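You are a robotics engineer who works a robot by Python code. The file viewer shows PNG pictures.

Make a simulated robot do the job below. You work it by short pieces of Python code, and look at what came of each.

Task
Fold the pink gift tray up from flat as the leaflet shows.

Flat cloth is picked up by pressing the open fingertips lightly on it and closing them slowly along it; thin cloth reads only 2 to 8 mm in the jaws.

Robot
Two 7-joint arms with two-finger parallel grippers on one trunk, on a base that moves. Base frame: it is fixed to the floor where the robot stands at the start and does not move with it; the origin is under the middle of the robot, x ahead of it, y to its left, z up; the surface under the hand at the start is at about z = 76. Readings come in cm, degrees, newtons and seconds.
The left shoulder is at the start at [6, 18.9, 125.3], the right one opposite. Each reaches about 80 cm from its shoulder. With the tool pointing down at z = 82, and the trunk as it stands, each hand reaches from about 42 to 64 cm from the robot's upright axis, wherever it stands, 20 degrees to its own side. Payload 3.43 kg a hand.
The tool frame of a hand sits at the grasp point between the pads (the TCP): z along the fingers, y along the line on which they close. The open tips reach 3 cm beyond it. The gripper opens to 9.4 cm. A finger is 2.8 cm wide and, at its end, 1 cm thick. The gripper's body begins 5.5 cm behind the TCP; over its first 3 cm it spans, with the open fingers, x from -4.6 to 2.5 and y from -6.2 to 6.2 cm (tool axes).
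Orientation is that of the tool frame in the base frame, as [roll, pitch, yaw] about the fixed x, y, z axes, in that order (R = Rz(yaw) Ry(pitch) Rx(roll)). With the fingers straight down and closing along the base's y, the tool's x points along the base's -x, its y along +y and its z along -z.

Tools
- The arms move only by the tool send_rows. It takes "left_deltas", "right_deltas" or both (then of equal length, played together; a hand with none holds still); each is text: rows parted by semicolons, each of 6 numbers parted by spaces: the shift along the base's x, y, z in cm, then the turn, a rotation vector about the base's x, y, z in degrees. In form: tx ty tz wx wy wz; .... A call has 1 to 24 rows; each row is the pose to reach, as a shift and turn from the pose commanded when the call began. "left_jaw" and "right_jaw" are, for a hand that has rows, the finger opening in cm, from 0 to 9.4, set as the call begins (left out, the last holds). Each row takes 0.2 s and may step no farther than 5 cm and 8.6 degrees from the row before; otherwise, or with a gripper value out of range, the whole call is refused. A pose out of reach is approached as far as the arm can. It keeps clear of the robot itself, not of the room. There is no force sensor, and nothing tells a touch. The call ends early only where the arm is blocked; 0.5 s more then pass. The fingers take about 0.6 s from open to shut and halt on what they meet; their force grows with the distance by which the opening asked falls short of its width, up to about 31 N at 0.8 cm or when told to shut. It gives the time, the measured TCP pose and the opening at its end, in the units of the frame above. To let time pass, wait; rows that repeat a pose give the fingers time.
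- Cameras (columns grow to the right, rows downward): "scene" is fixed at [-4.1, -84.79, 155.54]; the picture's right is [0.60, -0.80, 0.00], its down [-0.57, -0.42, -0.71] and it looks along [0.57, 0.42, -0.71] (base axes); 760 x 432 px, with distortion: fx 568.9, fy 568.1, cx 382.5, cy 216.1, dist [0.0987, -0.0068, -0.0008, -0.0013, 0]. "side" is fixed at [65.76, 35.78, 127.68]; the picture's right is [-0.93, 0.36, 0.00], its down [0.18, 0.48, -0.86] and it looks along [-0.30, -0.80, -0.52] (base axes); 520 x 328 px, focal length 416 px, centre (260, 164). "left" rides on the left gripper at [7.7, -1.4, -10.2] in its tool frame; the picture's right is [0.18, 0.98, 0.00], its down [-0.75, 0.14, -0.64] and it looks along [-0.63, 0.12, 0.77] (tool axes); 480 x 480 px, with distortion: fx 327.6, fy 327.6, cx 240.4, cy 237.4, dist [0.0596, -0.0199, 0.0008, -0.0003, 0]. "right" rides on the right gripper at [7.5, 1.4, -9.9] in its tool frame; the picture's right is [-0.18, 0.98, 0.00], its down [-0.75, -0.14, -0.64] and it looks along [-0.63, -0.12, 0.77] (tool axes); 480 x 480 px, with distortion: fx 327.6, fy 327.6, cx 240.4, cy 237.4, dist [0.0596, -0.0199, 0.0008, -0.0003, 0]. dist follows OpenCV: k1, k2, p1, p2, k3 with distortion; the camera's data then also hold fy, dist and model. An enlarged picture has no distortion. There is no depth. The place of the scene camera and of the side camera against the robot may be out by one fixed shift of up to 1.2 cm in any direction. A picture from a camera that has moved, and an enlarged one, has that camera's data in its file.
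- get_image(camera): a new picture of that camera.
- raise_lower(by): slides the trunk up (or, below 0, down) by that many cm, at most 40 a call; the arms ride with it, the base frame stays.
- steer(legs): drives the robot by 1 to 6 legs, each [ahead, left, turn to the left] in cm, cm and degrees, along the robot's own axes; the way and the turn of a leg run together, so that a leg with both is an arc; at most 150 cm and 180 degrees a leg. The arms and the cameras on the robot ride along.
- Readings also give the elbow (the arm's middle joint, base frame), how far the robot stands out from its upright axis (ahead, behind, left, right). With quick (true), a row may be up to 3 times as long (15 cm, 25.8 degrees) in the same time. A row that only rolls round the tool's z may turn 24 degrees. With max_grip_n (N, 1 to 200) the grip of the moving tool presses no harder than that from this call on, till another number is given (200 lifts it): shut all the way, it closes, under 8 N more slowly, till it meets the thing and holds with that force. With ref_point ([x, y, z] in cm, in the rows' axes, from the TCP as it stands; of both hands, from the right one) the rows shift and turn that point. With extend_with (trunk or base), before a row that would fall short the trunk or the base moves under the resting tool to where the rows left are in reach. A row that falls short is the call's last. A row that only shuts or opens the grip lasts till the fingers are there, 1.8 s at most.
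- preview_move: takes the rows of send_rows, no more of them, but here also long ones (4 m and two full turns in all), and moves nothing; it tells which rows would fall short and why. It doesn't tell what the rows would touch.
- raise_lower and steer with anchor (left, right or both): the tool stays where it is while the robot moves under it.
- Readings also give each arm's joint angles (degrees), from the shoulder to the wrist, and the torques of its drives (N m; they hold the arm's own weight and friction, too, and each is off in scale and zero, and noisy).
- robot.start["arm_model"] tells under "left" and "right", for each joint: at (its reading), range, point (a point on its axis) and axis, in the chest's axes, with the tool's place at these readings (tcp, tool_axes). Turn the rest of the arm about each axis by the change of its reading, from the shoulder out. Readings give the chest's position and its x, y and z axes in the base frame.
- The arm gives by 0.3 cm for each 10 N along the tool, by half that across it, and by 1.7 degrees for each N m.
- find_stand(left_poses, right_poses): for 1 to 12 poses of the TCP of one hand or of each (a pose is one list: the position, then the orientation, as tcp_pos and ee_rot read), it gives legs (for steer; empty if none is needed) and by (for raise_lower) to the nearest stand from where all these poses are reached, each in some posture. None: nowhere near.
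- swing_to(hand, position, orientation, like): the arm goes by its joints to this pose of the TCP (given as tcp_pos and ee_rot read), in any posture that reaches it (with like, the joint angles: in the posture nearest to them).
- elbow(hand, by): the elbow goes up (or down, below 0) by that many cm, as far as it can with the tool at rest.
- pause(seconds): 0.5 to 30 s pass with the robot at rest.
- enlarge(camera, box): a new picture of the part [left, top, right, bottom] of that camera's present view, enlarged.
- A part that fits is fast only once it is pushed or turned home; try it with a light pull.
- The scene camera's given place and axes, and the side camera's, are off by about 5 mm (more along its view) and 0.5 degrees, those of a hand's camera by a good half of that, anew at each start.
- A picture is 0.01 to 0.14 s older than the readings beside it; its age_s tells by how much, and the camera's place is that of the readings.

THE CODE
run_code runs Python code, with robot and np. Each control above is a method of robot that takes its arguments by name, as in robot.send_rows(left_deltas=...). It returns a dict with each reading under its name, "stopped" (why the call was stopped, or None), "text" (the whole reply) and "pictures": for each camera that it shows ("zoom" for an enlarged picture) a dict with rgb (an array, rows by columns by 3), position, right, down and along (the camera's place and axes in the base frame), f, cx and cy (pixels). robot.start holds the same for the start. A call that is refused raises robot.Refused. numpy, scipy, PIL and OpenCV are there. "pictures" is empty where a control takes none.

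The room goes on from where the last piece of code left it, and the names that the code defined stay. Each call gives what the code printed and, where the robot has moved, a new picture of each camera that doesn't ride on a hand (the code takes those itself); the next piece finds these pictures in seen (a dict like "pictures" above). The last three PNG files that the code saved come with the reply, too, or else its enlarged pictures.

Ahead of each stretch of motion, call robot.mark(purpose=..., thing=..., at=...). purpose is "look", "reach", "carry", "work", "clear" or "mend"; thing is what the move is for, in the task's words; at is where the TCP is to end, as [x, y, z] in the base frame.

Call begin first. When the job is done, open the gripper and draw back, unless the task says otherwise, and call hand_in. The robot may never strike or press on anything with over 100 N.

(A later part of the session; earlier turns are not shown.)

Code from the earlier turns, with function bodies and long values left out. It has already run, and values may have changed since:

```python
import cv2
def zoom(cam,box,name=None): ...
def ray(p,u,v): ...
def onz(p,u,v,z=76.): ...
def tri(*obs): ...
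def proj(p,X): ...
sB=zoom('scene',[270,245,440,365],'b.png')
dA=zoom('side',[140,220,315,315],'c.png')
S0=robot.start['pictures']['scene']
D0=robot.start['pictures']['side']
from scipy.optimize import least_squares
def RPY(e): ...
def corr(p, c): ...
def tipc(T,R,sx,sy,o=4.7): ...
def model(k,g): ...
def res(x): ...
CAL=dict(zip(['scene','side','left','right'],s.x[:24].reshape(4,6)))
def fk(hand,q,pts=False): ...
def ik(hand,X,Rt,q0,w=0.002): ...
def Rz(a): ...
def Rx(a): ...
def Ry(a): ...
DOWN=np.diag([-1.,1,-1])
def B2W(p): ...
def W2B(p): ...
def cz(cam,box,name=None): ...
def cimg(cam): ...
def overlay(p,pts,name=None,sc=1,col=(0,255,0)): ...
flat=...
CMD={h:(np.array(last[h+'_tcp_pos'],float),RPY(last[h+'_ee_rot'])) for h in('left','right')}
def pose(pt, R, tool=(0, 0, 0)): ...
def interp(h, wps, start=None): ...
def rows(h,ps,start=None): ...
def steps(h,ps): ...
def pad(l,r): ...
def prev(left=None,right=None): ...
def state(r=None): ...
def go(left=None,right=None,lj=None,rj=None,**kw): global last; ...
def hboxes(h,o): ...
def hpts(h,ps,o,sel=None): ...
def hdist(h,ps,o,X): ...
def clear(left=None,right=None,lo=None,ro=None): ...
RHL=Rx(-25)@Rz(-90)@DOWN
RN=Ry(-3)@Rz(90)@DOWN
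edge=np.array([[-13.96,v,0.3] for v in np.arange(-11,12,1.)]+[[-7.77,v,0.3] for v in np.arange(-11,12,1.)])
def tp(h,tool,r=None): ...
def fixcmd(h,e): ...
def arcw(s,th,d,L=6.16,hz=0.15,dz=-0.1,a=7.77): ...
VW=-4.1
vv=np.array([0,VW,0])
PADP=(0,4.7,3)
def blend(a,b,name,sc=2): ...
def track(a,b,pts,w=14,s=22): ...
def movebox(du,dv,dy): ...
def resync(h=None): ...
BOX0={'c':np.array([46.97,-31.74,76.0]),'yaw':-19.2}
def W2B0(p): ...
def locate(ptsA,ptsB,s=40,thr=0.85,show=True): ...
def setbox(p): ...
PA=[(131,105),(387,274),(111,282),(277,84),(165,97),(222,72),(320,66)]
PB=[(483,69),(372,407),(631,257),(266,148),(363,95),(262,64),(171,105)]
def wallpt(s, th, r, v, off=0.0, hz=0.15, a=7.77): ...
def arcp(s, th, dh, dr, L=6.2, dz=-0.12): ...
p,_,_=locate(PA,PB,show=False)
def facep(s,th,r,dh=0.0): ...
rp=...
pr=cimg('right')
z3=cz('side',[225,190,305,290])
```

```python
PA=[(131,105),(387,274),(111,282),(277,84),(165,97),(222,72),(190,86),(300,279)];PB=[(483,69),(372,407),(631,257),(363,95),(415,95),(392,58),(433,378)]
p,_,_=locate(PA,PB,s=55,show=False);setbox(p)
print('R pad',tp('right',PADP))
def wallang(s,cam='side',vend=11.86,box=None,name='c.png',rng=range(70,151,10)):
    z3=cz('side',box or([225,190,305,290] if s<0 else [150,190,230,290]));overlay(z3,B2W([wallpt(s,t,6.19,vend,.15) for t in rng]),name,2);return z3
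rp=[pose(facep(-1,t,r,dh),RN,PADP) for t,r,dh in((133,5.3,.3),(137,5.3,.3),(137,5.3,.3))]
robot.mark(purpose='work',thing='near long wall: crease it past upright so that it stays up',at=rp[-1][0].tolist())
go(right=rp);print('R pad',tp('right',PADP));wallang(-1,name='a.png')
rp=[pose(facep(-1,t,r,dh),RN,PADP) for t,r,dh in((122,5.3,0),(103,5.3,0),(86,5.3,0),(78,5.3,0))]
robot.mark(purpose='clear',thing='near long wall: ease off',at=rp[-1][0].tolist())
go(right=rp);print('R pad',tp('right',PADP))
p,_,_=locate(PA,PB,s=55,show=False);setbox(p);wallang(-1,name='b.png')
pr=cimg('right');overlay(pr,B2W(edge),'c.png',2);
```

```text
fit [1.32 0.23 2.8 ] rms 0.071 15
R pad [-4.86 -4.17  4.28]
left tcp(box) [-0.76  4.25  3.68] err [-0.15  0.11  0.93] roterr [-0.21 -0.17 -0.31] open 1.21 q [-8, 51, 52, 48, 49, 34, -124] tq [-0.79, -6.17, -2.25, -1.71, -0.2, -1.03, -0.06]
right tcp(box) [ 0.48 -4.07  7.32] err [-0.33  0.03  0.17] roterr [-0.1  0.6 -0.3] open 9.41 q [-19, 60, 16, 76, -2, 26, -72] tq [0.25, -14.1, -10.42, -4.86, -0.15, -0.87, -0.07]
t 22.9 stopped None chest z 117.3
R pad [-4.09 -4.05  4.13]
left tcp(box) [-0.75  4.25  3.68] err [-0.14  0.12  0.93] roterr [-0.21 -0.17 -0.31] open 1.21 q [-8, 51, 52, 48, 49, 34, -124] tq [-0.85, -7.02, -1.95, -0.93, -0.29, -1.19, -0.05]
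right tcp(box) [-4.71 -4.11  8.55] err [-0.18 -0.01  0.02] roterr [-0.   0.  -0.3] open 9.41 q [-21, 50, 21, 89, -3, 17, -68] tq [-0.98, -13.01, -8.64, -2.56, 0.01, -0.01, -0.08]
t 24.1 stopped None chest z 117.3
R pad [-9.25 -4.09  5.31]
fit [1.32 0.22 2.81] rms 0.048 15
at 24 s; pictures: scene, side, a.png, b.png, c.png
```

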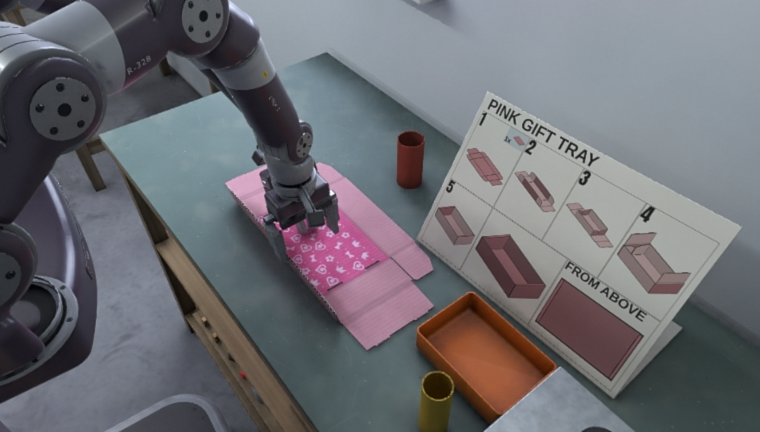

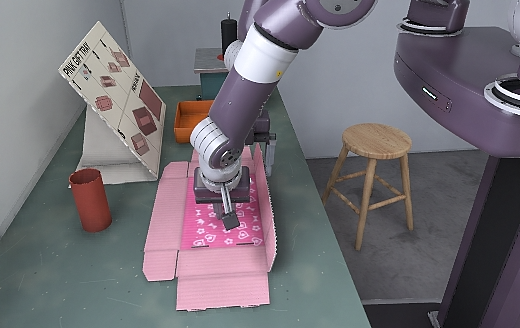

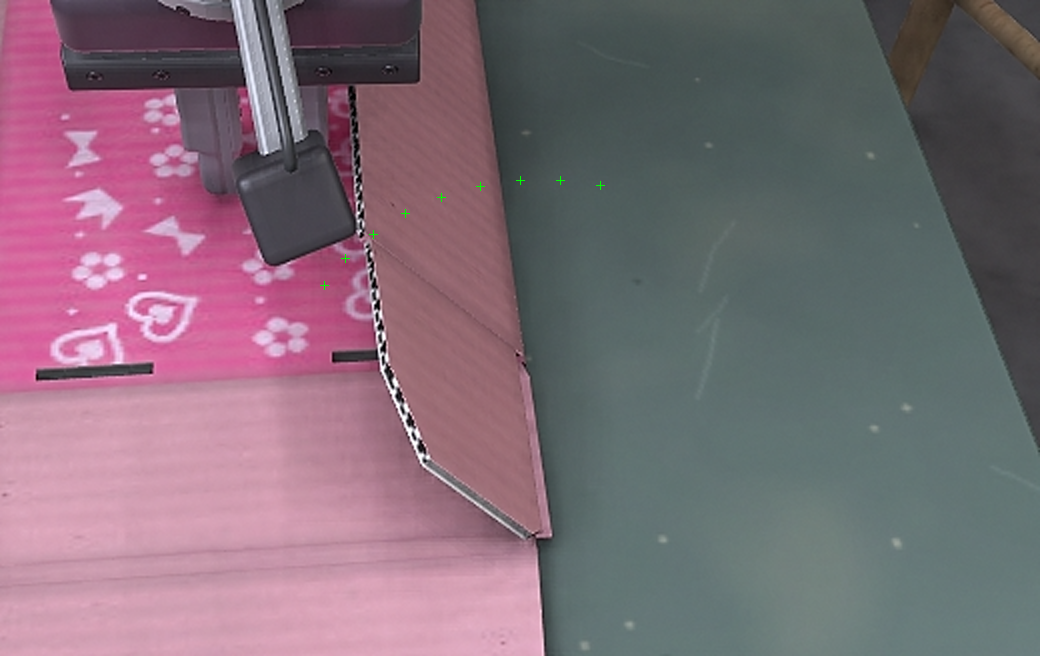

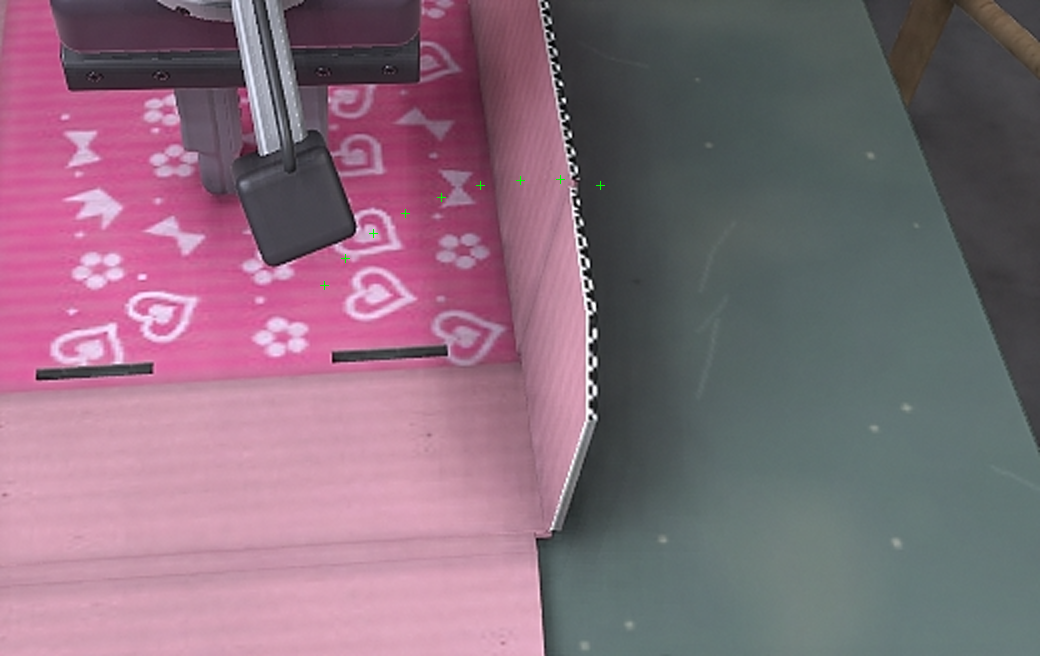

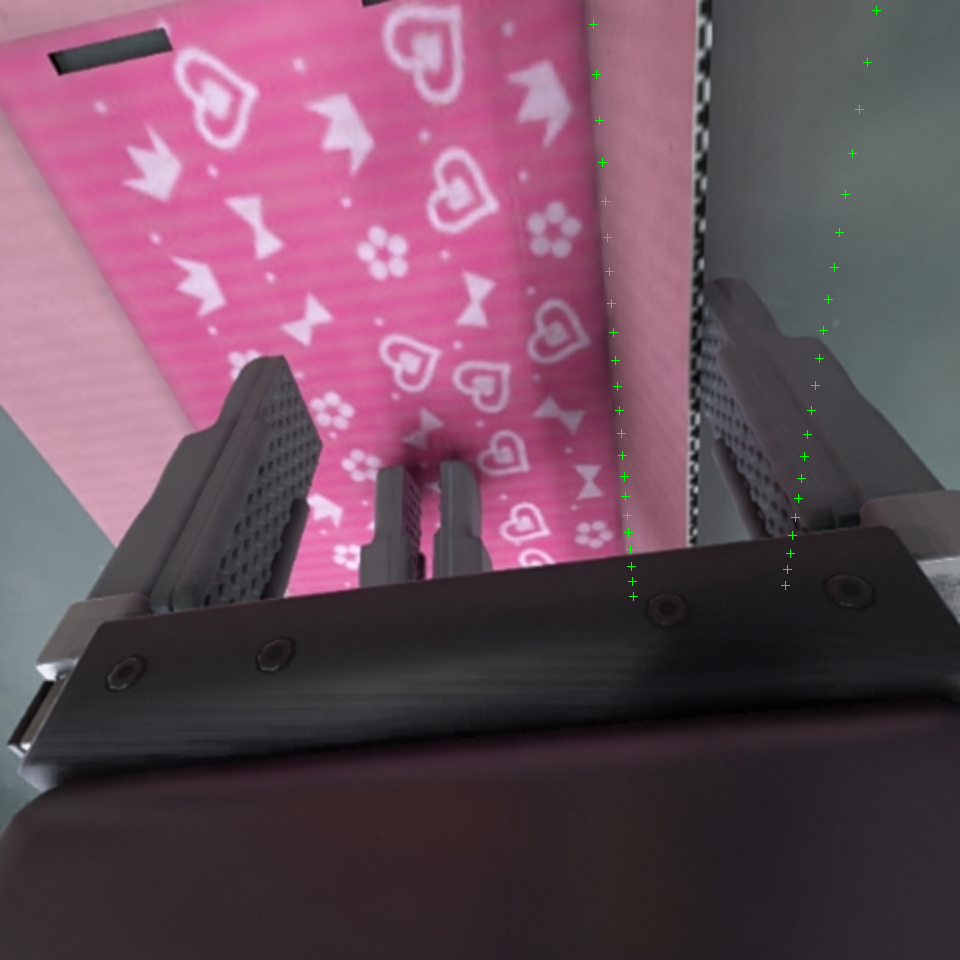

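```python
rp=[pose([u,VW,z],RN,PADP) for u,z in((-10.4,5.0),(-11.5,4.6))]
robot.mark(purpose='clear',thing='near long wall: ease off until it stands free',at=rp[-1][0].tolist())
go(right=rp);print('R pad',tp('right',PADP))
wallang(-1,name='b.png',rng=range(40,101,10))
pr=cimg('right');overlay(pr,B2W([wallpt(-1,t,6.19,-8,.15) for t in range(40,101,5)]),'c.png',2);
```

```text
left tcp(box) [-0.75  4.26  3.68] err [-0.14  0.12  0.93] roterr [-0.21 -0.17 -0.41] open 1.21 q [-8, 51, 52, 48, 49, 34, -124] tq [-0.83, -6.9, -1.72, -1.62, -0.29, -1.11, -0.06]
right tcp(box) [-7.16 -4.14  7.98] err [-0.2  -0.04  0.14] roterr [-0.    0.   -0.31] open 9.41 q [-22, 48, 24, 93, -4, 12, -66] tq [-0.5, -11.75, -8.19, -2.31, 0.04, 0.05, -0.11]
t 24.9 stopped None chest z 117.3
R pad [-11.7   -4.12   4.74]
at 25 s; pictures: scene, side, b.png, c.png
```

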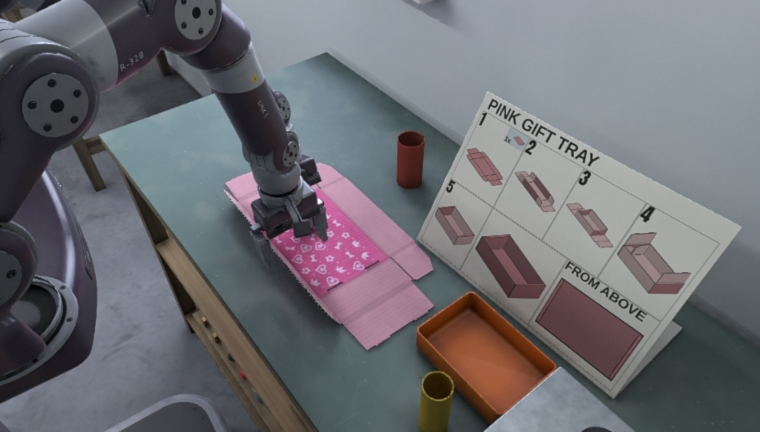

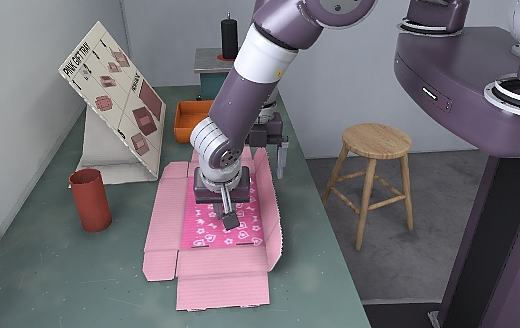

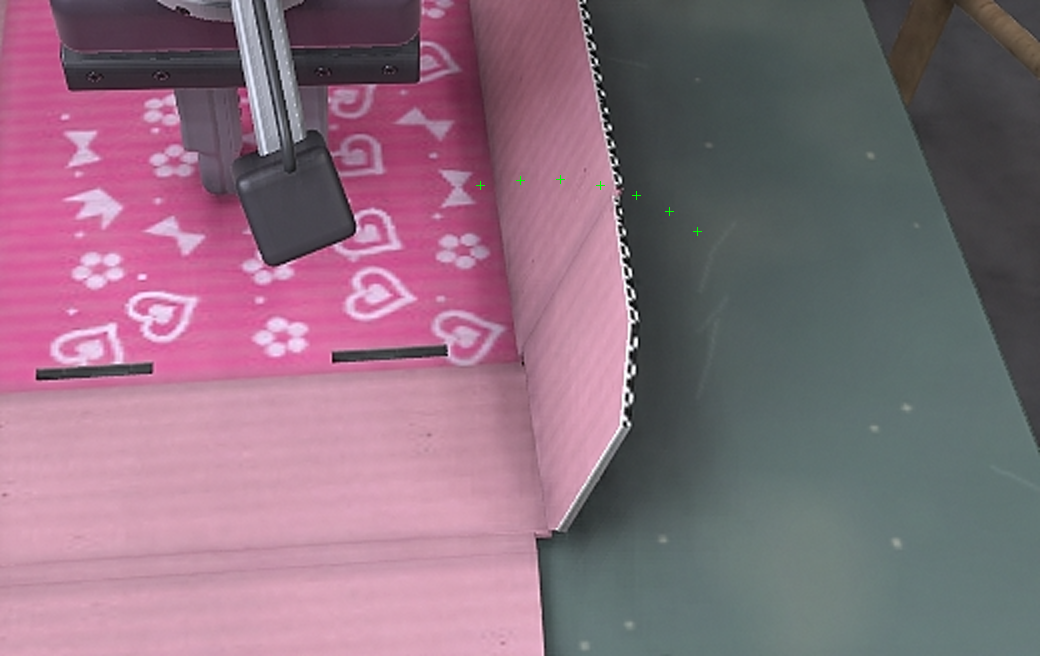

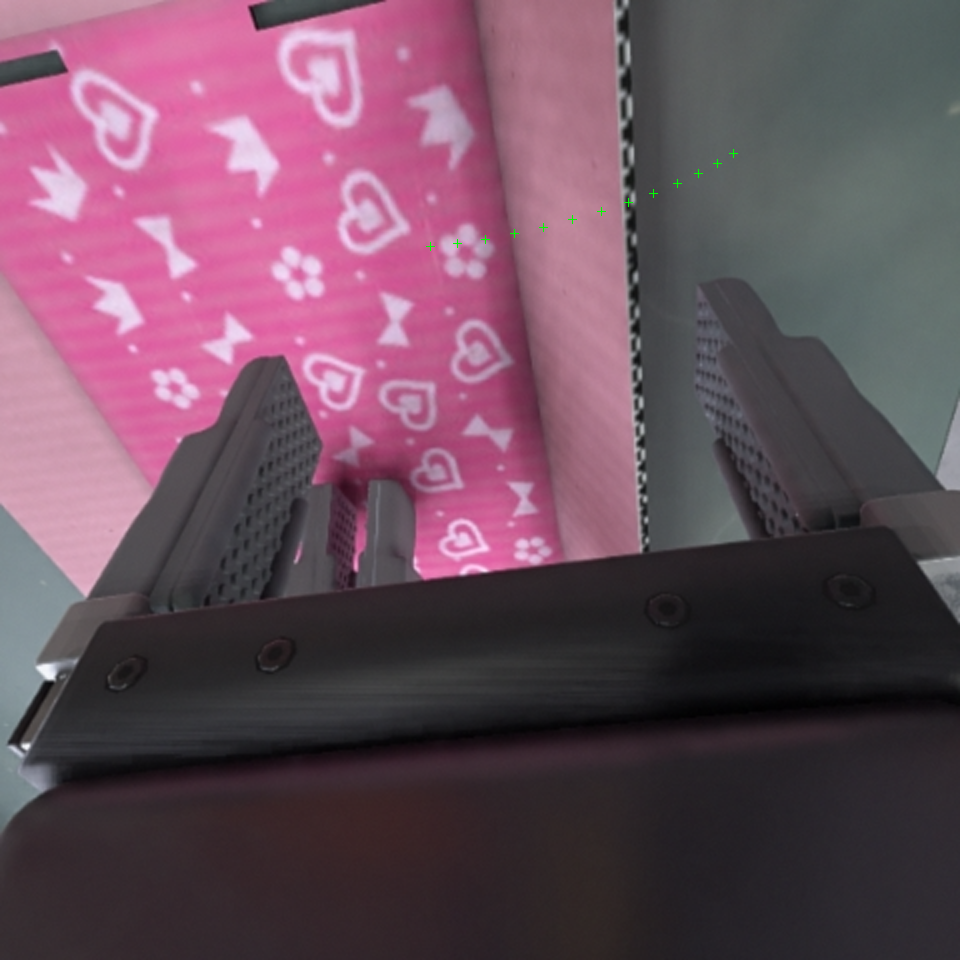

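```python
lp=[pose([-0.5,4.2,0.55],RHL,(1.4,0,3)),pose([0.2,4.2,0.55],RHL,(1.4,0,3)),pose([0.3,4.2,-0.1],RHL,(1.4,0,3)),pose([0.3,4.2,-0.5],RHL,(1.4,0,3))]
rp=[pose([u,VW,z],RN,PADP) for u,z in((-11.3,4.7),(-11.0,4.8),(-10.6,4.95),(-9.6,5.2))]
rp+=[pose(facep(-1,t,r,dh),RN,PADP) for t,r,dh in((95,5.3,.15),(113,5.3,.25),(129,5.3,.3),(142,5.3,.3),(152,5.3,.25))]
robot.mark(purpose='work',thing='near long wall: crease it nearly flat so that it stays upright',at=rp[-1][0].tolist())
print(clear(lp,rp))
go(lp,rp,lj=0.0);print('R pad',tp('right',PADP))
p,_,_=locate(PA,PB,s=55,show=False);setbox(p)
wallang(-1,name='b.png',rng=range(130,181,10))
pr=cimg('right');overlay(pr,B2W([wallpt(-1,t,6.19,-8,.15) for t in range(130,181,5)]),'c.png',2);
```

```text
[2.83 2.87 3.05 3.26 3.32 3.14 2.96 2.65 2.35]
left tcp(box) [-0.06  3.89  3.68] err [-0.36 -0.31  0.87] roterr [-0.3  -0.27 -0.08] open 0.0 q [-8, 53, 51, 48, 48, 34, -122] tq [1.06, -7.49, -1.93, -1.37, -0.41, -1.47, -0.05]
right tcp(box) [ 0.91 -4.05  6.66] err [-0.69  0.05  0.6 ] roterr [ 0.1   1.4  -0.01] open 9.41 q [-19, 63, 15, 72, -1, 28, -73] tq [-0.41, -11.51, -9.28, -5.55, -0.11, -2.22, -0.01]
t 27.2 stopped None chest z 117.33
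R pad [-3.7  -4.04  3.53]
fit [1.41 0.21 2.72] rms 0.039 15
at 28 s; pictures: scene, side, b.png, c.png
```

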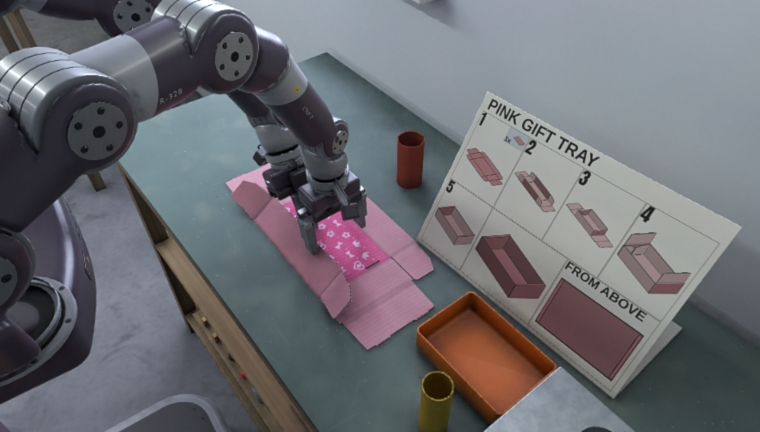

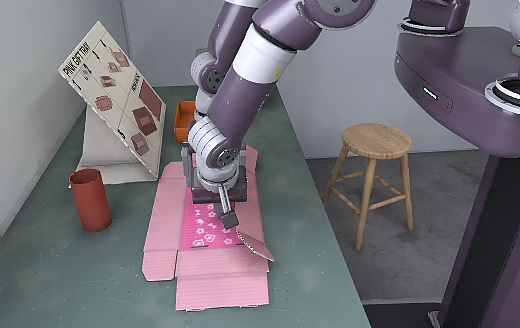

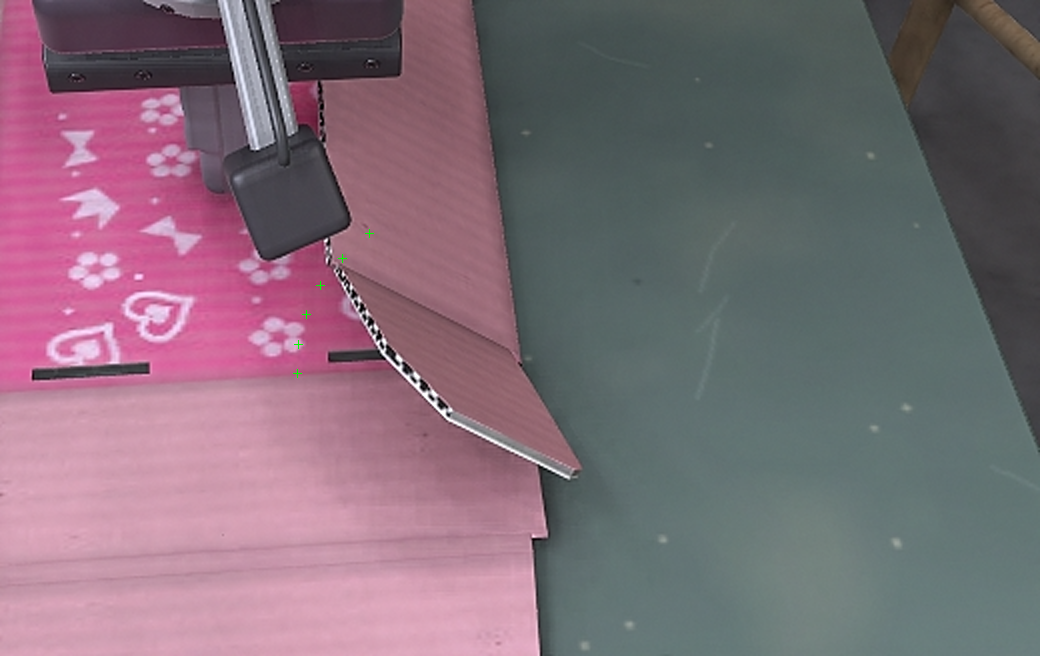

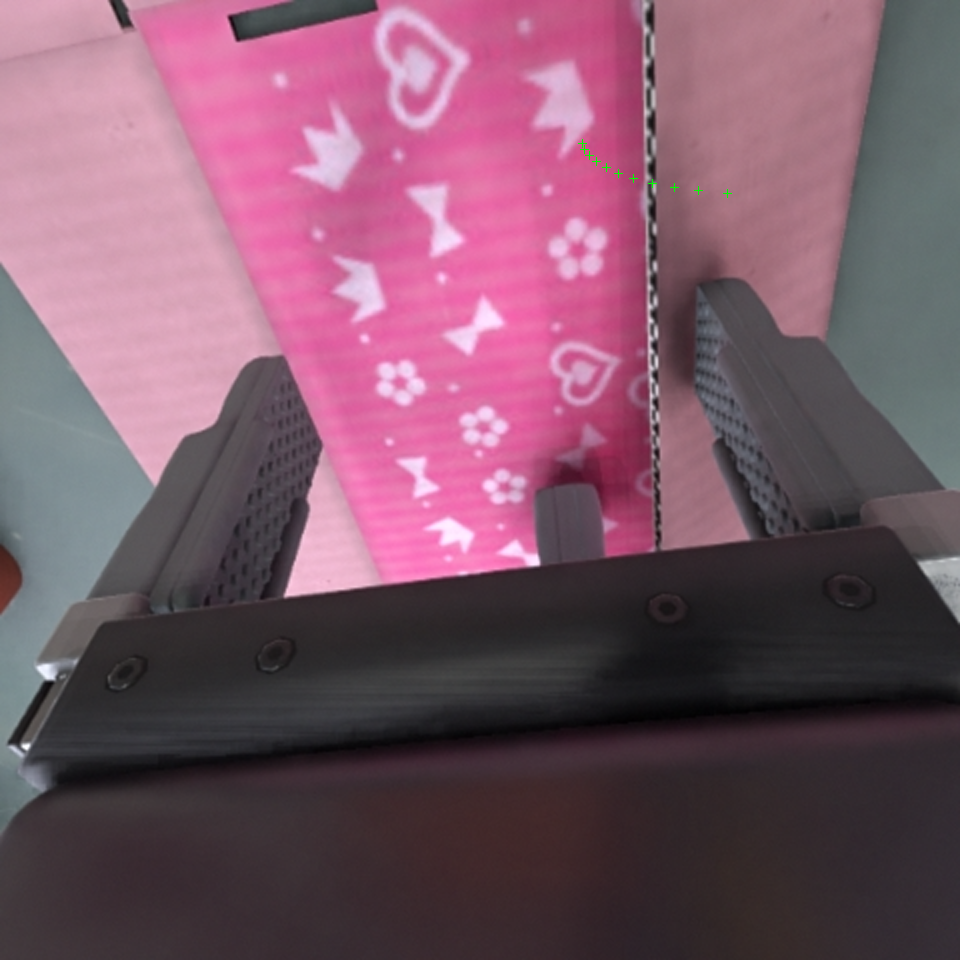

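```python
robot.mark(purpose='work',thing='near long wall: hold the crease to set it',at=CMD['right'][0].tolist())
last=robot.pause(seconds=4);state()
wallang(-1,name='a.png',rng=range(130,181,10))
rp=[pose(facep(-1,t,r,dh),RN,PADP) for t,r,dh in((135,5.4,0),(115,5.4,0),(95,5.5,0),(77,5.6,0),(64,5.7,0))]
robot.mark(purpose='clear',thing='near long wall: ease off',at=rp[-1][0].tolist())
go(right=rp);print('R pad',tp('right',PADP))
p,_,_=locate(PA,PB,s=55,show=False);setbox(p);wallang(-1,name='b.png',rng=range(60,101,10))
pr=cimg('right');overlay(pr,B2W([wallpt(-1,t,6.19,-8,.15) for t in range(60,101,5)]),'c.png',2);
```

```text
left tcp(box) [-0.13  3.91  3.68] err [-0.34 -0.31  0.87] roterr [-0.3  -0.18 -0.03] open 0.0 q [-8, 52, 51, 48, 48, 34, -122] tq [0.88, -7.3, -2.57, -2.08, -0.41, -1.65, -0.04]
right tcp(box) [ 1.06 -4.02  6.43] err [-0.47  0.06  0.37] roterr [ 0.2   0.9  -0.01] open 9.41 q [-19, 63, 15, 73, -1, 28, -73] tq [-0.54, -12.49, -8.82, -4.5, -0.02, -1.4, -0.01]
t 32.2 stopped None chest z 117.14
left tcp(box) [-0.11  3.91  3.67] err [-0.32 -0.31  0.86] roterr [-0.3  -0.09 -0.07] open 0.0 q [-8, 52, 51, 48, 48, 34, -122] tq [1.28, -7.04, -3.0, -2.15, -0.43, -1.91, -0.04]
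right tcp(box) [-6.   -4.28  8.4 ] err [-0.09 -0.18 -0.03] roterr [-0.   -0.2  -0.12] open 9.41 q [-22, 48, 24, 91, -4, 15, -68] tq [-0.58, -11.75, -8.33, -2.58, 0.05, 0.04, -0.11]
t 33.7 stopped None chest z 117.38
R pad [-10.52  -4.27   5.14]
fit [1.43 0.22 2.72] rms 0.04 15
at 34 s; pictures: scene, side, a.png, b.png, c.png
```

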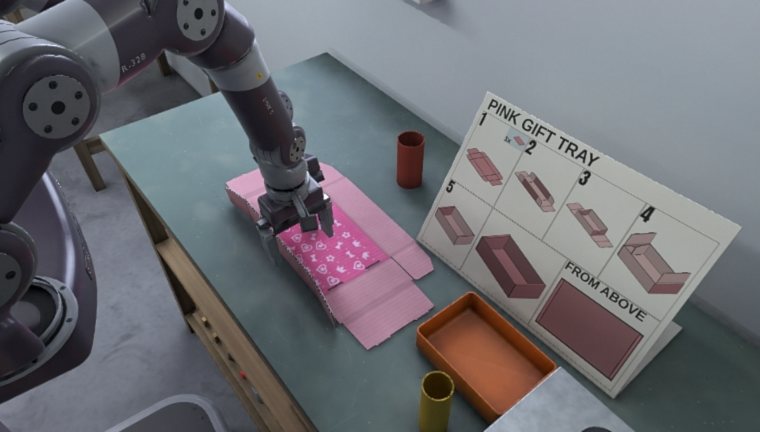

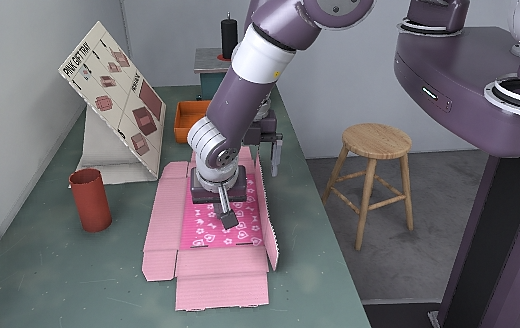

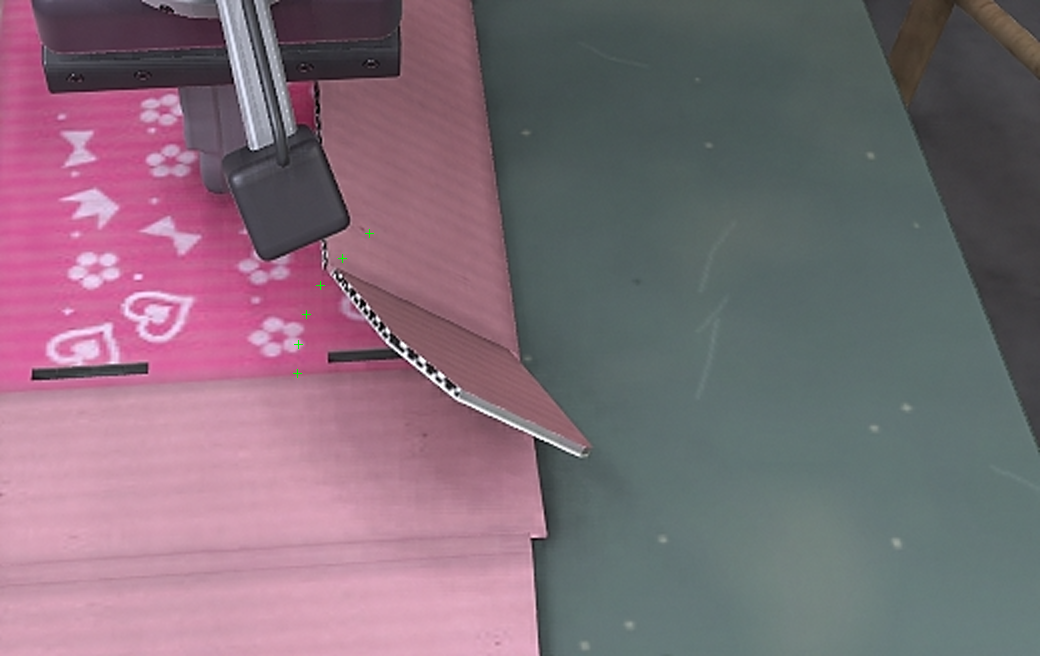

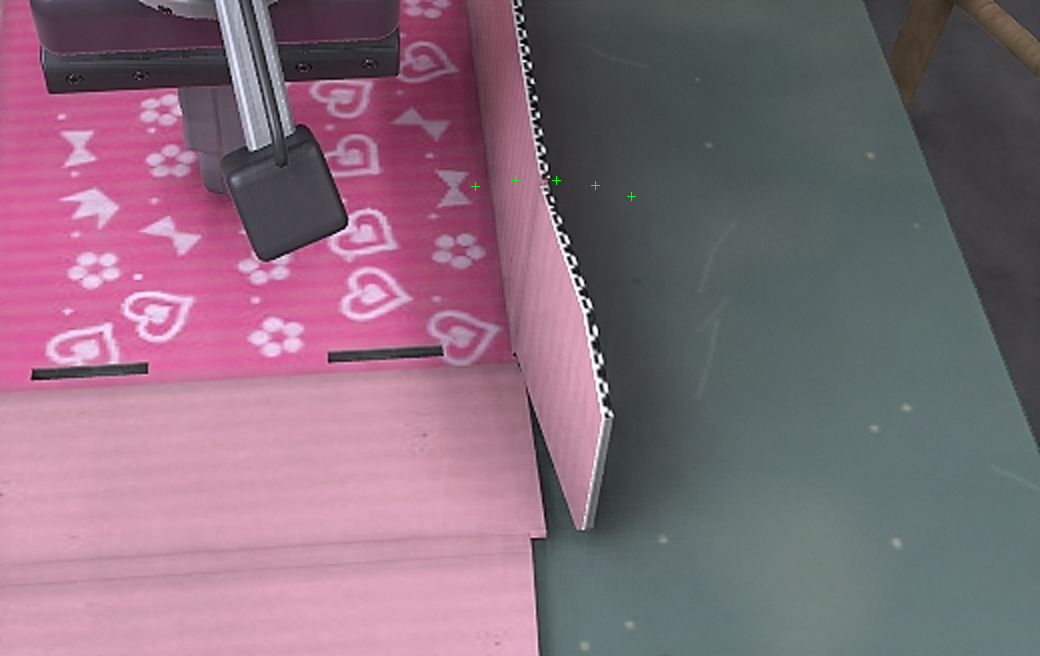

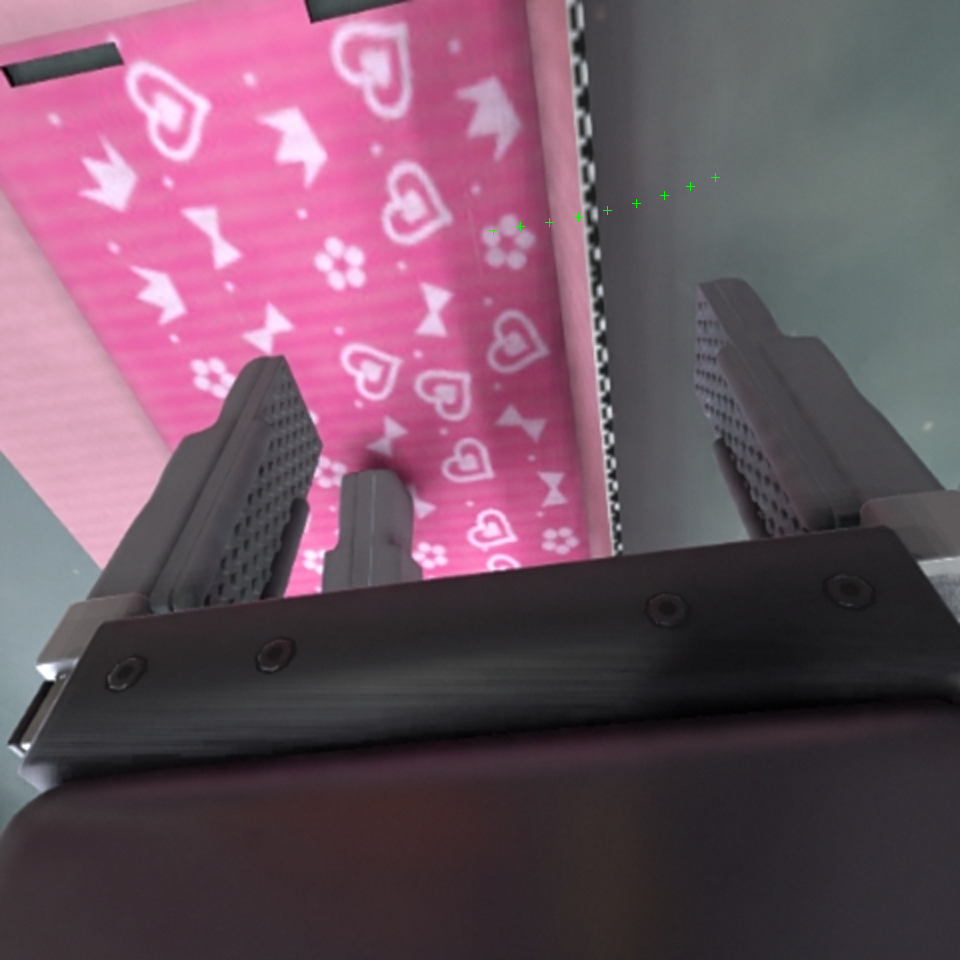

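```python
RF=Ry(3)@Rz(90)@DOWN; PADM=(0,-4.7,3)
print(tp('right',(0,0,0)))
def far_approach():
    rp=interp('right',[(2,pose([-5.3,VW,11.0],Ry(-2)@Rz(90)@DOWN)),(5,pose([4.5,VW,11.0],Ry(1)@Rz(90)@DOWN)),(7,pose([14.3,VW,4.5],RF,PADM)),(9,pose([14.55,VW,0.7],RF,PADM))])
    return rp
rp=far_approach()
for x in rp: print(W2B(x[0]),W2B(x[0]+x[1]@[0,5.2,3]))
print(clear(None,rp))
prev(right=rp+[pose([14.4,VW,0.05],RF,PADM)])
ch=np.array(last['chest position']);CA=np.array(last['chest axes']).T
def ikw(h,ps,q0=None):
    ch=np.array(last['chest position']);CA=np.array(last['chest axes']).T
    return ik(h,CA.T@(ps[0]-ch),CA.T@ps[1],last[h+'_joint angles'] if q0 is None else q0)
print(ikw('right',rp[-1]))
```

```text
[-6.02 -4.29  8.4 ]
[-5.75 -4.11 10.16] [-10.82  -4.11   6.94]
[-5.3 -4.1 11. ] [-10.39  -4.1    7.82]
[-3.16 -4.1  11.  ] [-8.31 -4.1   7.91]
[ 0.79 -4.1  11.  ] [-4.41 -4.1   8.  ]
[ 4.5 -4.1 11. ] [-0.75 -4.1   8.09]
[ 7.8  -4.1   9.81] [ 2.49 -4.1   6.99]
[ 9.76 -4.1   7.74] [ 4.41 -4.1   5.02]
[ 9.95 -4.1   5.91] [ 4.6  -4.1   3.19]
[10.01 -4.1   3.94] [ 4.66 -4.1   1.22]
[4.03 4.34 4.32 4.34 4.35 3.89 3.1  2.49 1.87]
R steps (np.float64(3.95), np.float64(1.0)) 10
right hand would fall short: row 7, 8, 9, 10 (row 7: joint 6 at its end (1 is at the shoulder); short by 0.9 cm and 0.0 degrees; no clear posture reaches the last pose from here; it does with the base 10.0 cm ahead and 0.0 to the left; it does with the tool turned by [-4.0, -14.0, 0.0] degrees about the base axes; with extend_with the robot looks for a place from which the rows are in reach)
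(array([-15.54,  96.36, -12.19,  42.63,   0.92,  53.  , -77.51]), np.float64(1.0984189391015533))
at 34 s; pictures: scene, side
```

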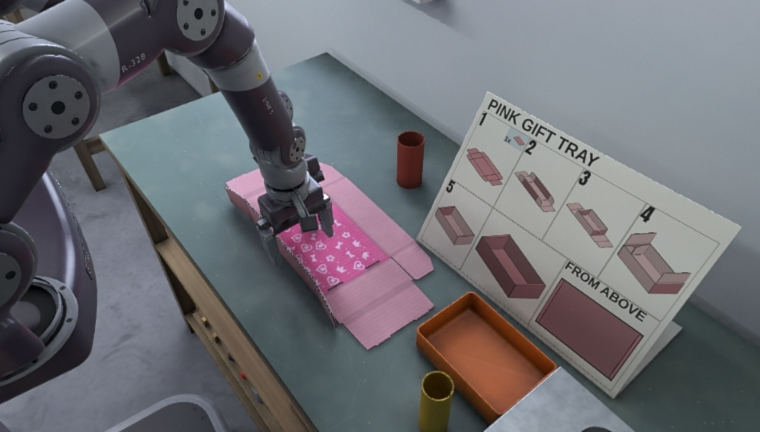

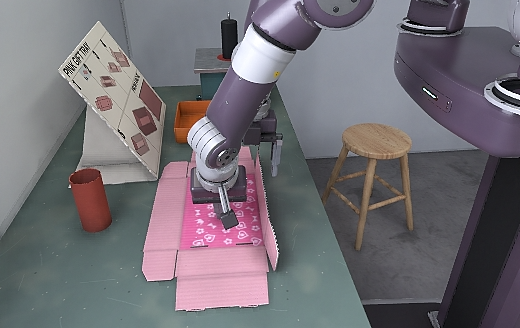

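```python
def far_approach(d):
    return interp('right',[(2,pose([-6.0,VW,11.0],Ry(-2)@Rz(90)@DOWN)),(5,pose([3.5-d/2,VW,11.0],Ry(1)@Rz(90)@DOWN)),(7,pose([14.5-d,VW,4.5],RF,PADM)),(9,pose([14.8-d,VW,1.2],RF,PADM))])
for d in(3,4,4.5):
    rp=far_approach(d);prev(right=rp+[pose([14.4-d,VW,0.05],RF,PADM)]);print(ikw('right',rp[-1]))
```

```text
R steps (np.float64(3.29), np.float64(1.0)) 10
every row is in reach
(array([-16.18,  86.34,   0.6 ,  43.75,   0.99,  52.29, -76.97]), np.float64(0.004237425478654857))
R steps (np.float64(3.09), np.float64(1.0)) 10
every row is in reach
(array([-16.43,  82.75,   3.02,  48.31,   1.06,  48.91, -76.81]), np.float64(0.003307561066318585))
R steps (np.float64(2.99), np.float64(1.0)) 10
every row is in reach
(array([-16.56,  81.16,   4.1 ,  50.35,   1.09,  47.38, -76.72]), np.float64(0.0029783510626484504))
at 34 s; pictures: scene, side
```

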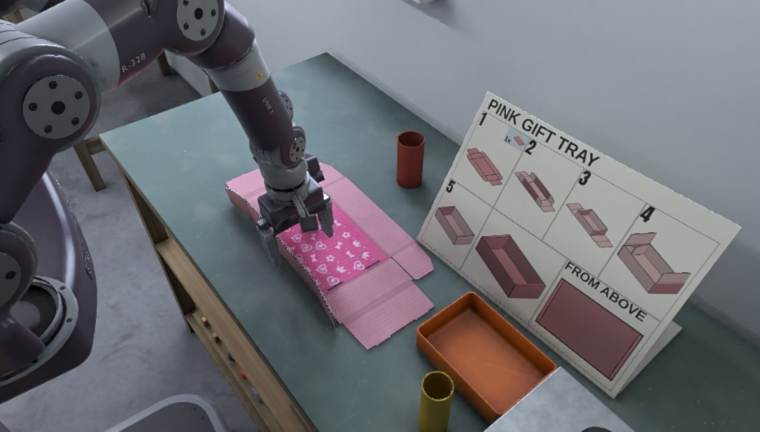

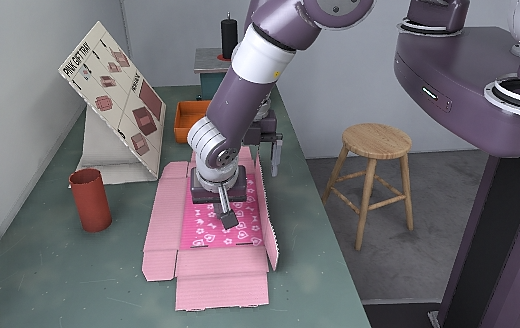

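```python
HT=(1.4,0,3)
lp=interp('left',[(2,pose([-0.3,4.1,-0.15],RHL,HT)),(7,pose([-4.0,4.1,-0.15],RHL,HT)),(9,pose([-3.6,4.1,-0.5],RHL,HT))])
rp=far_approach(3.5)
print(clear(lp,rp))
robot.mark(purpose='reach',thing='far long wall edge (right), while the left draws the blank into reach',at=rp[-1][0].tolist())
go(lp,rp)
# re-locate the blank: shift the search windows by the expected move
def locate2(guess,ptsA,ptsB,w=13,s=14,thr=0.8,show=False):
    X=[];Y=[];out=[]
    g=lambda x:np.r_[x[:2]@Rz(guess[2])[:2,:2].T+guess[:2],0.3]
    toW=lambda y:BOX0['c']+Rz(BOX0['yaw'])@y
    for cam,a,pts in(('side',dA,ptsA),('scene',sB,ptsB)):
        ac=corr(a,CAL[cam]);xs=np.array([W2B0(onz(ac,u,v,76.3)) for u,v in pts])
        full=corr(S0 if cam=='scene' else D0,CAL[cam]);q=proj(full,[toW(g(x)) for x in xs])
        Wd,Hd=(760,432) if cam=='scene' else(520,328)
        box=[int(max(0,q[:,0].min()-14)),int(max(0,q[:,1].min()-14)),int(min(Wd,q[:,0].max()+14)),int(min(Hd,q[:,1].max()+14))]
        b=cz(cam,box);out.append(b)
        # warp the new picture onto the first one through the floor plane
        cs=np.array([[60,40],[460,40],[460,290],[60,290]],np.float32)
        ds=proj(b,[toW(g(W2B0(onz(ac,u,v,76.3)))) for u,v in cs]).astype(np.float32)
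        Hm=cv2.getPerspectiveTransform(cs,ds);wp={'rgb':cv2.warpPerspective(b['rgb'],Hm,a['rgb'].shape[1::-1],flags=cv2.WARP_INVERSE_MAP|cv2.INTER_CUBIC)}
        for x,(u2,v2,m) in zip(xs,track(a,wp,pts,w=w,s=s)):
            y=g(W2B0(onz(ac,u2,v2,76.3)))
            if show: print(cam,x[:2],(y-g(x))[:2],round(m,2))
            if m>thr: X.append(x[:2]);Y.append(y[:2])
    X=np.array(X);Y=np.array(Y)
    r=least_squares(lambda p:((X@Rz(p[2])[:2,:2].T+p[:2])-Y).ravel(),guess,loss='cauchy',f_scale=0.06);print('fit',r.x,'med',np.median(np.abs(r.fun)).round(3),len(X))
    return r.x,out
p,out=locate2(p+[-3.45,-0.1,0],PA,PB,s=25,show=True);setbox(p);state()
edgeF=edge*[-1,1,1]
pr=cimg('right');overlay(pr,B2W(np.vstack([flat,edgeF])),'a.png',2);print(tp('right',PADM))
wallang(-1,name='b.png',rng=range(60,101,10),box=[240,190,320,290]);
```

```text
[3.88 4.12 4.06 4.06 4.07 3.62 2.91 2.38 1.81]
left tcp(box) [-3.66  4.17  3.55] err [-0.06  0.07  0.74] roterr [-0.1  -0.36 -0.25] open 0.0 q [-9, 44, 60, 51, 55, 30, -128] tq [0.25, -4.46, -0.96, -0.96, -0.42, -1.22, -0.13]
right tcp(box) [ 6.5  -4.3   4.38] err [-0.26 -0.2  -0.06] roterr [-0.1   0.   -0.02] open 9.41 q [-16, 82, 5, 48, 1, 49, -77] tq [-0.61, -15.7, -9.92, -4.04, -0.03, 0.03, -0.06]
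t 35.8 stopped None chest z 117.4
side [ 7.63 12.19] [ 0.5  -0.02] 0.94
side [-7.08 25.39] [ 0.35 -0.2 ] 0.97
side [ 7.07 25.36] [ 0.34 -0.01] 0.94
side [-1.13 10.65] [ 0.53 -0.1 ] 0.98
side [ 5.65 11.56] [ 0.5  -0.01] 0.98
side [2.32 9.41] [ 0.53 -0.06] 0.93
side [ 4.21 10.63] [ 0.53 -0.03] 0.94
side [-2.6  25.53] [ 0.33 -0.15] 0.91
scene [  7.73 -12.09] [0.81 0.02] 0.97
scene [ -7.1  -25.28] [ 0.99 -0.16] 0.98
scene [  6.98 -25.34] [1.01 0.03] 0.98
scene [  1.86 -10.13] [ 0.79 -0.05] 0.98
scene [  3.99 -11.58] [ 0.55 -0.04] 0.99
scene [ 4.34 -8.9 ] [ 0.78 -0.01] 0.99
scene [ -4.11 -25.56] [ 1.06 -0.12] 0.99
fit [-1.36  0.03  3.48] med 0.008 15
left tcp(box) [-0.82  4.23  3.55] err [-0.06  0.07  0.74] roterr [-0.11 -0.36 -0.25] open 0.0 q [-9, 44, 60, 51, 55, 30, -128] tq [0.25, -4.46, -0.96, -0.96, -0.42, -1.22, -0.13]
right tcp(box) [ 9.23 -4.37  4.38] err [-0.27 -0.2  -0.06] roterr [-0.1   0.   -0.02] open 9.41 q [-16, 82, 5, 48, 1, 49, -77] tq [-0.61, -15.7, -9.92, -4.04, -0.03, 0.03, -0.06]
t 35.8 stopped None chest z 117.4
[13.76 -4.44  1.14]
at 36 s; pictures: scene, side, a.png, b.png
```

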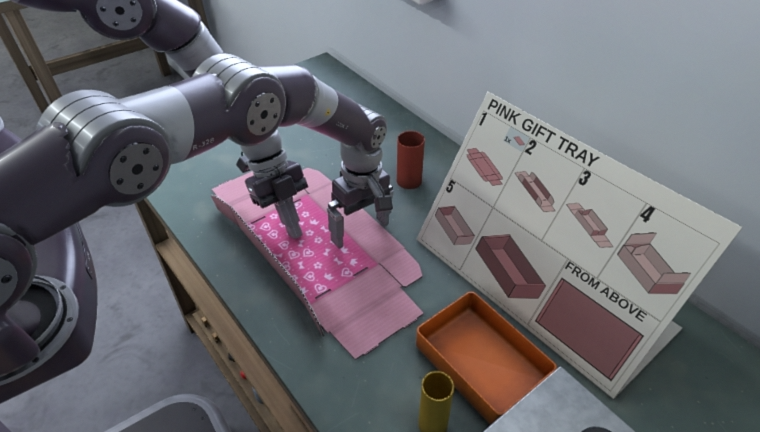

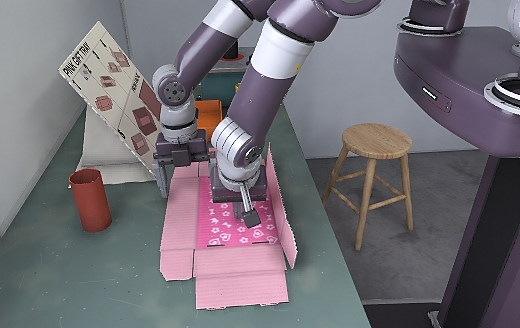

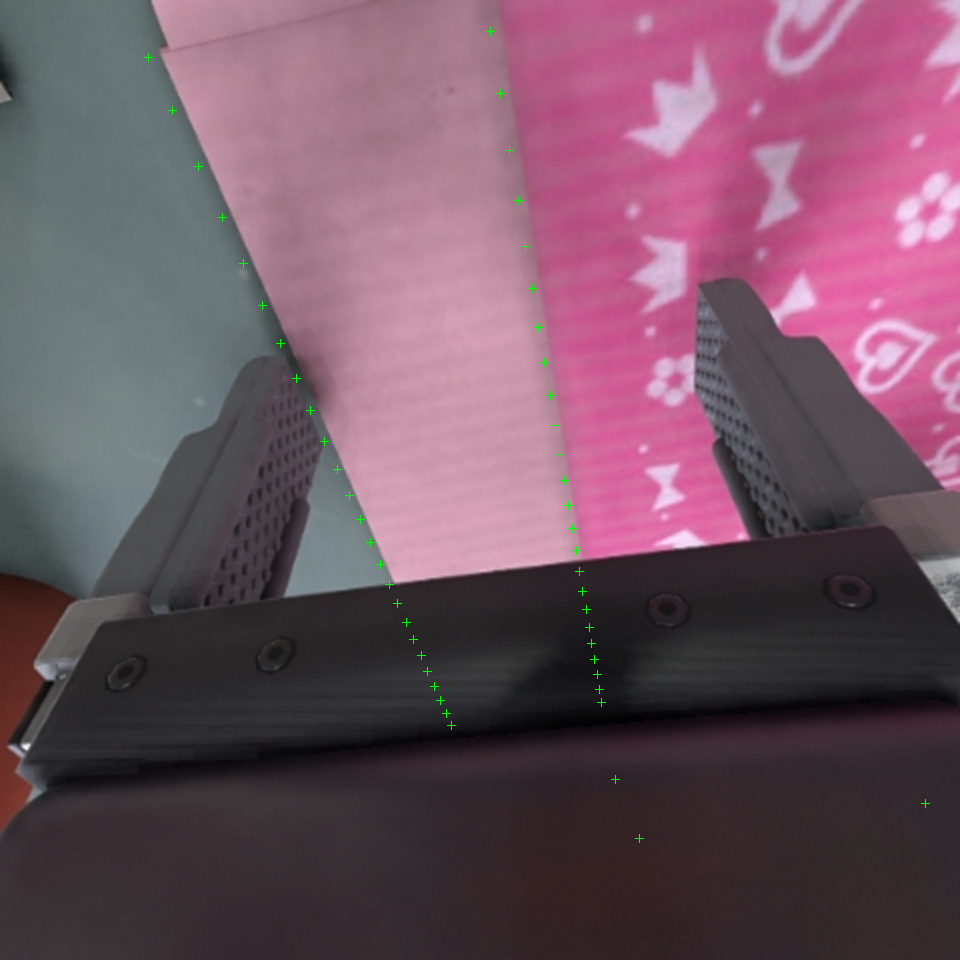

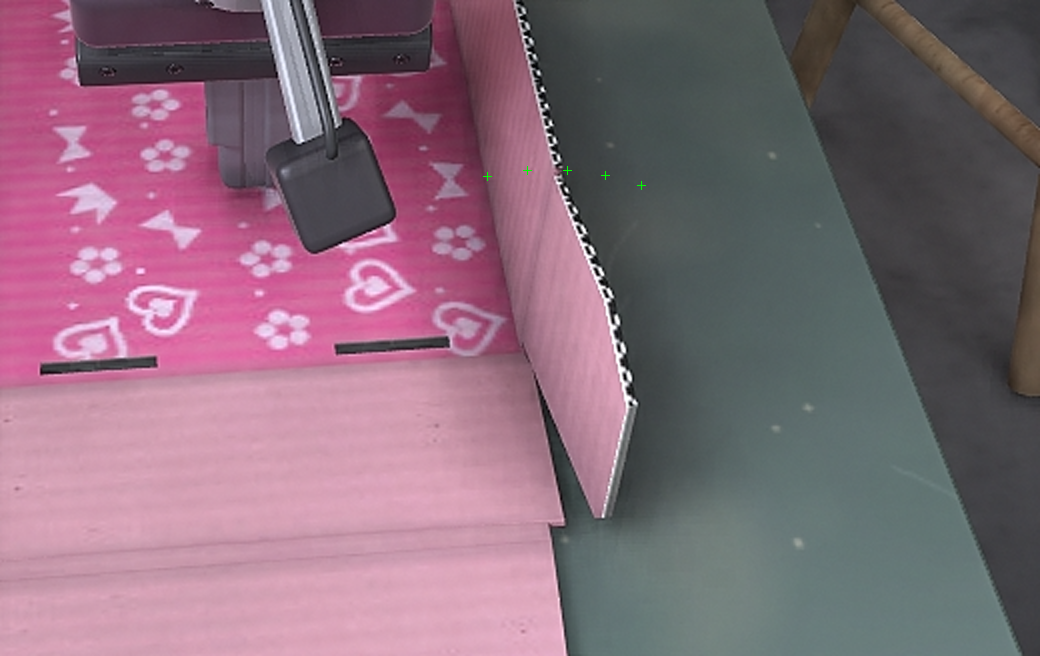

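```python
VW=-4.0;vv=np.array([0,VW,0])
rp=[pose([u,VW,z],RF,PADM) for u,z in((14.6,0.8),(14.5,0.2),(14.05,0.1),(13.55,0.0),(13.15,-0.1))]
pl_,Rl_=CMD['left'];lp=[(pl_+[0,0,-0.12],Rl_)]
robot.mark(purpose='reach',thing='far long wall edge',at=rp[-1][0].tolist())
go(lp,rp);print(tp('right',PADM),tp('right',PADP))
z=cz('right',[100,130,220,250]);overlay(z,B2W(edgeF),'a.png',2)
p,out=locate2(p,PA,PB)
```

```text
left tcp(box) [-0.91  4.23  3.57] err [-0.15  0.06  0.88] roterr [-0.2   0.09 -0.27] open 0.0 q [-9, 44, 60, 52, 55, 31, -128] tq [0.3, -3.4, -1.63, -2.15, -0.26, -2.32, -0.04]
right tcp(box) [ 8.84 -3.98  3.43] err [0.23 0.02 0.29] roterr [ 0.1  -1.4  -0.08] open 9.41 q [-17, 81, 6, 50, 0, 45, -76] tq [-2.86, -11.29, -4.35, 1.28, 0.49, 2.8, -0.16]
t 37.2 stopped None chest z 117.34
[13.45 -3.98  0.3 ] [ 4.06 -3.97  0.56]
fit [-1.52  0.05  2.73] med 0.01 15
at 37 s; pictures: scene, side, a.png
```

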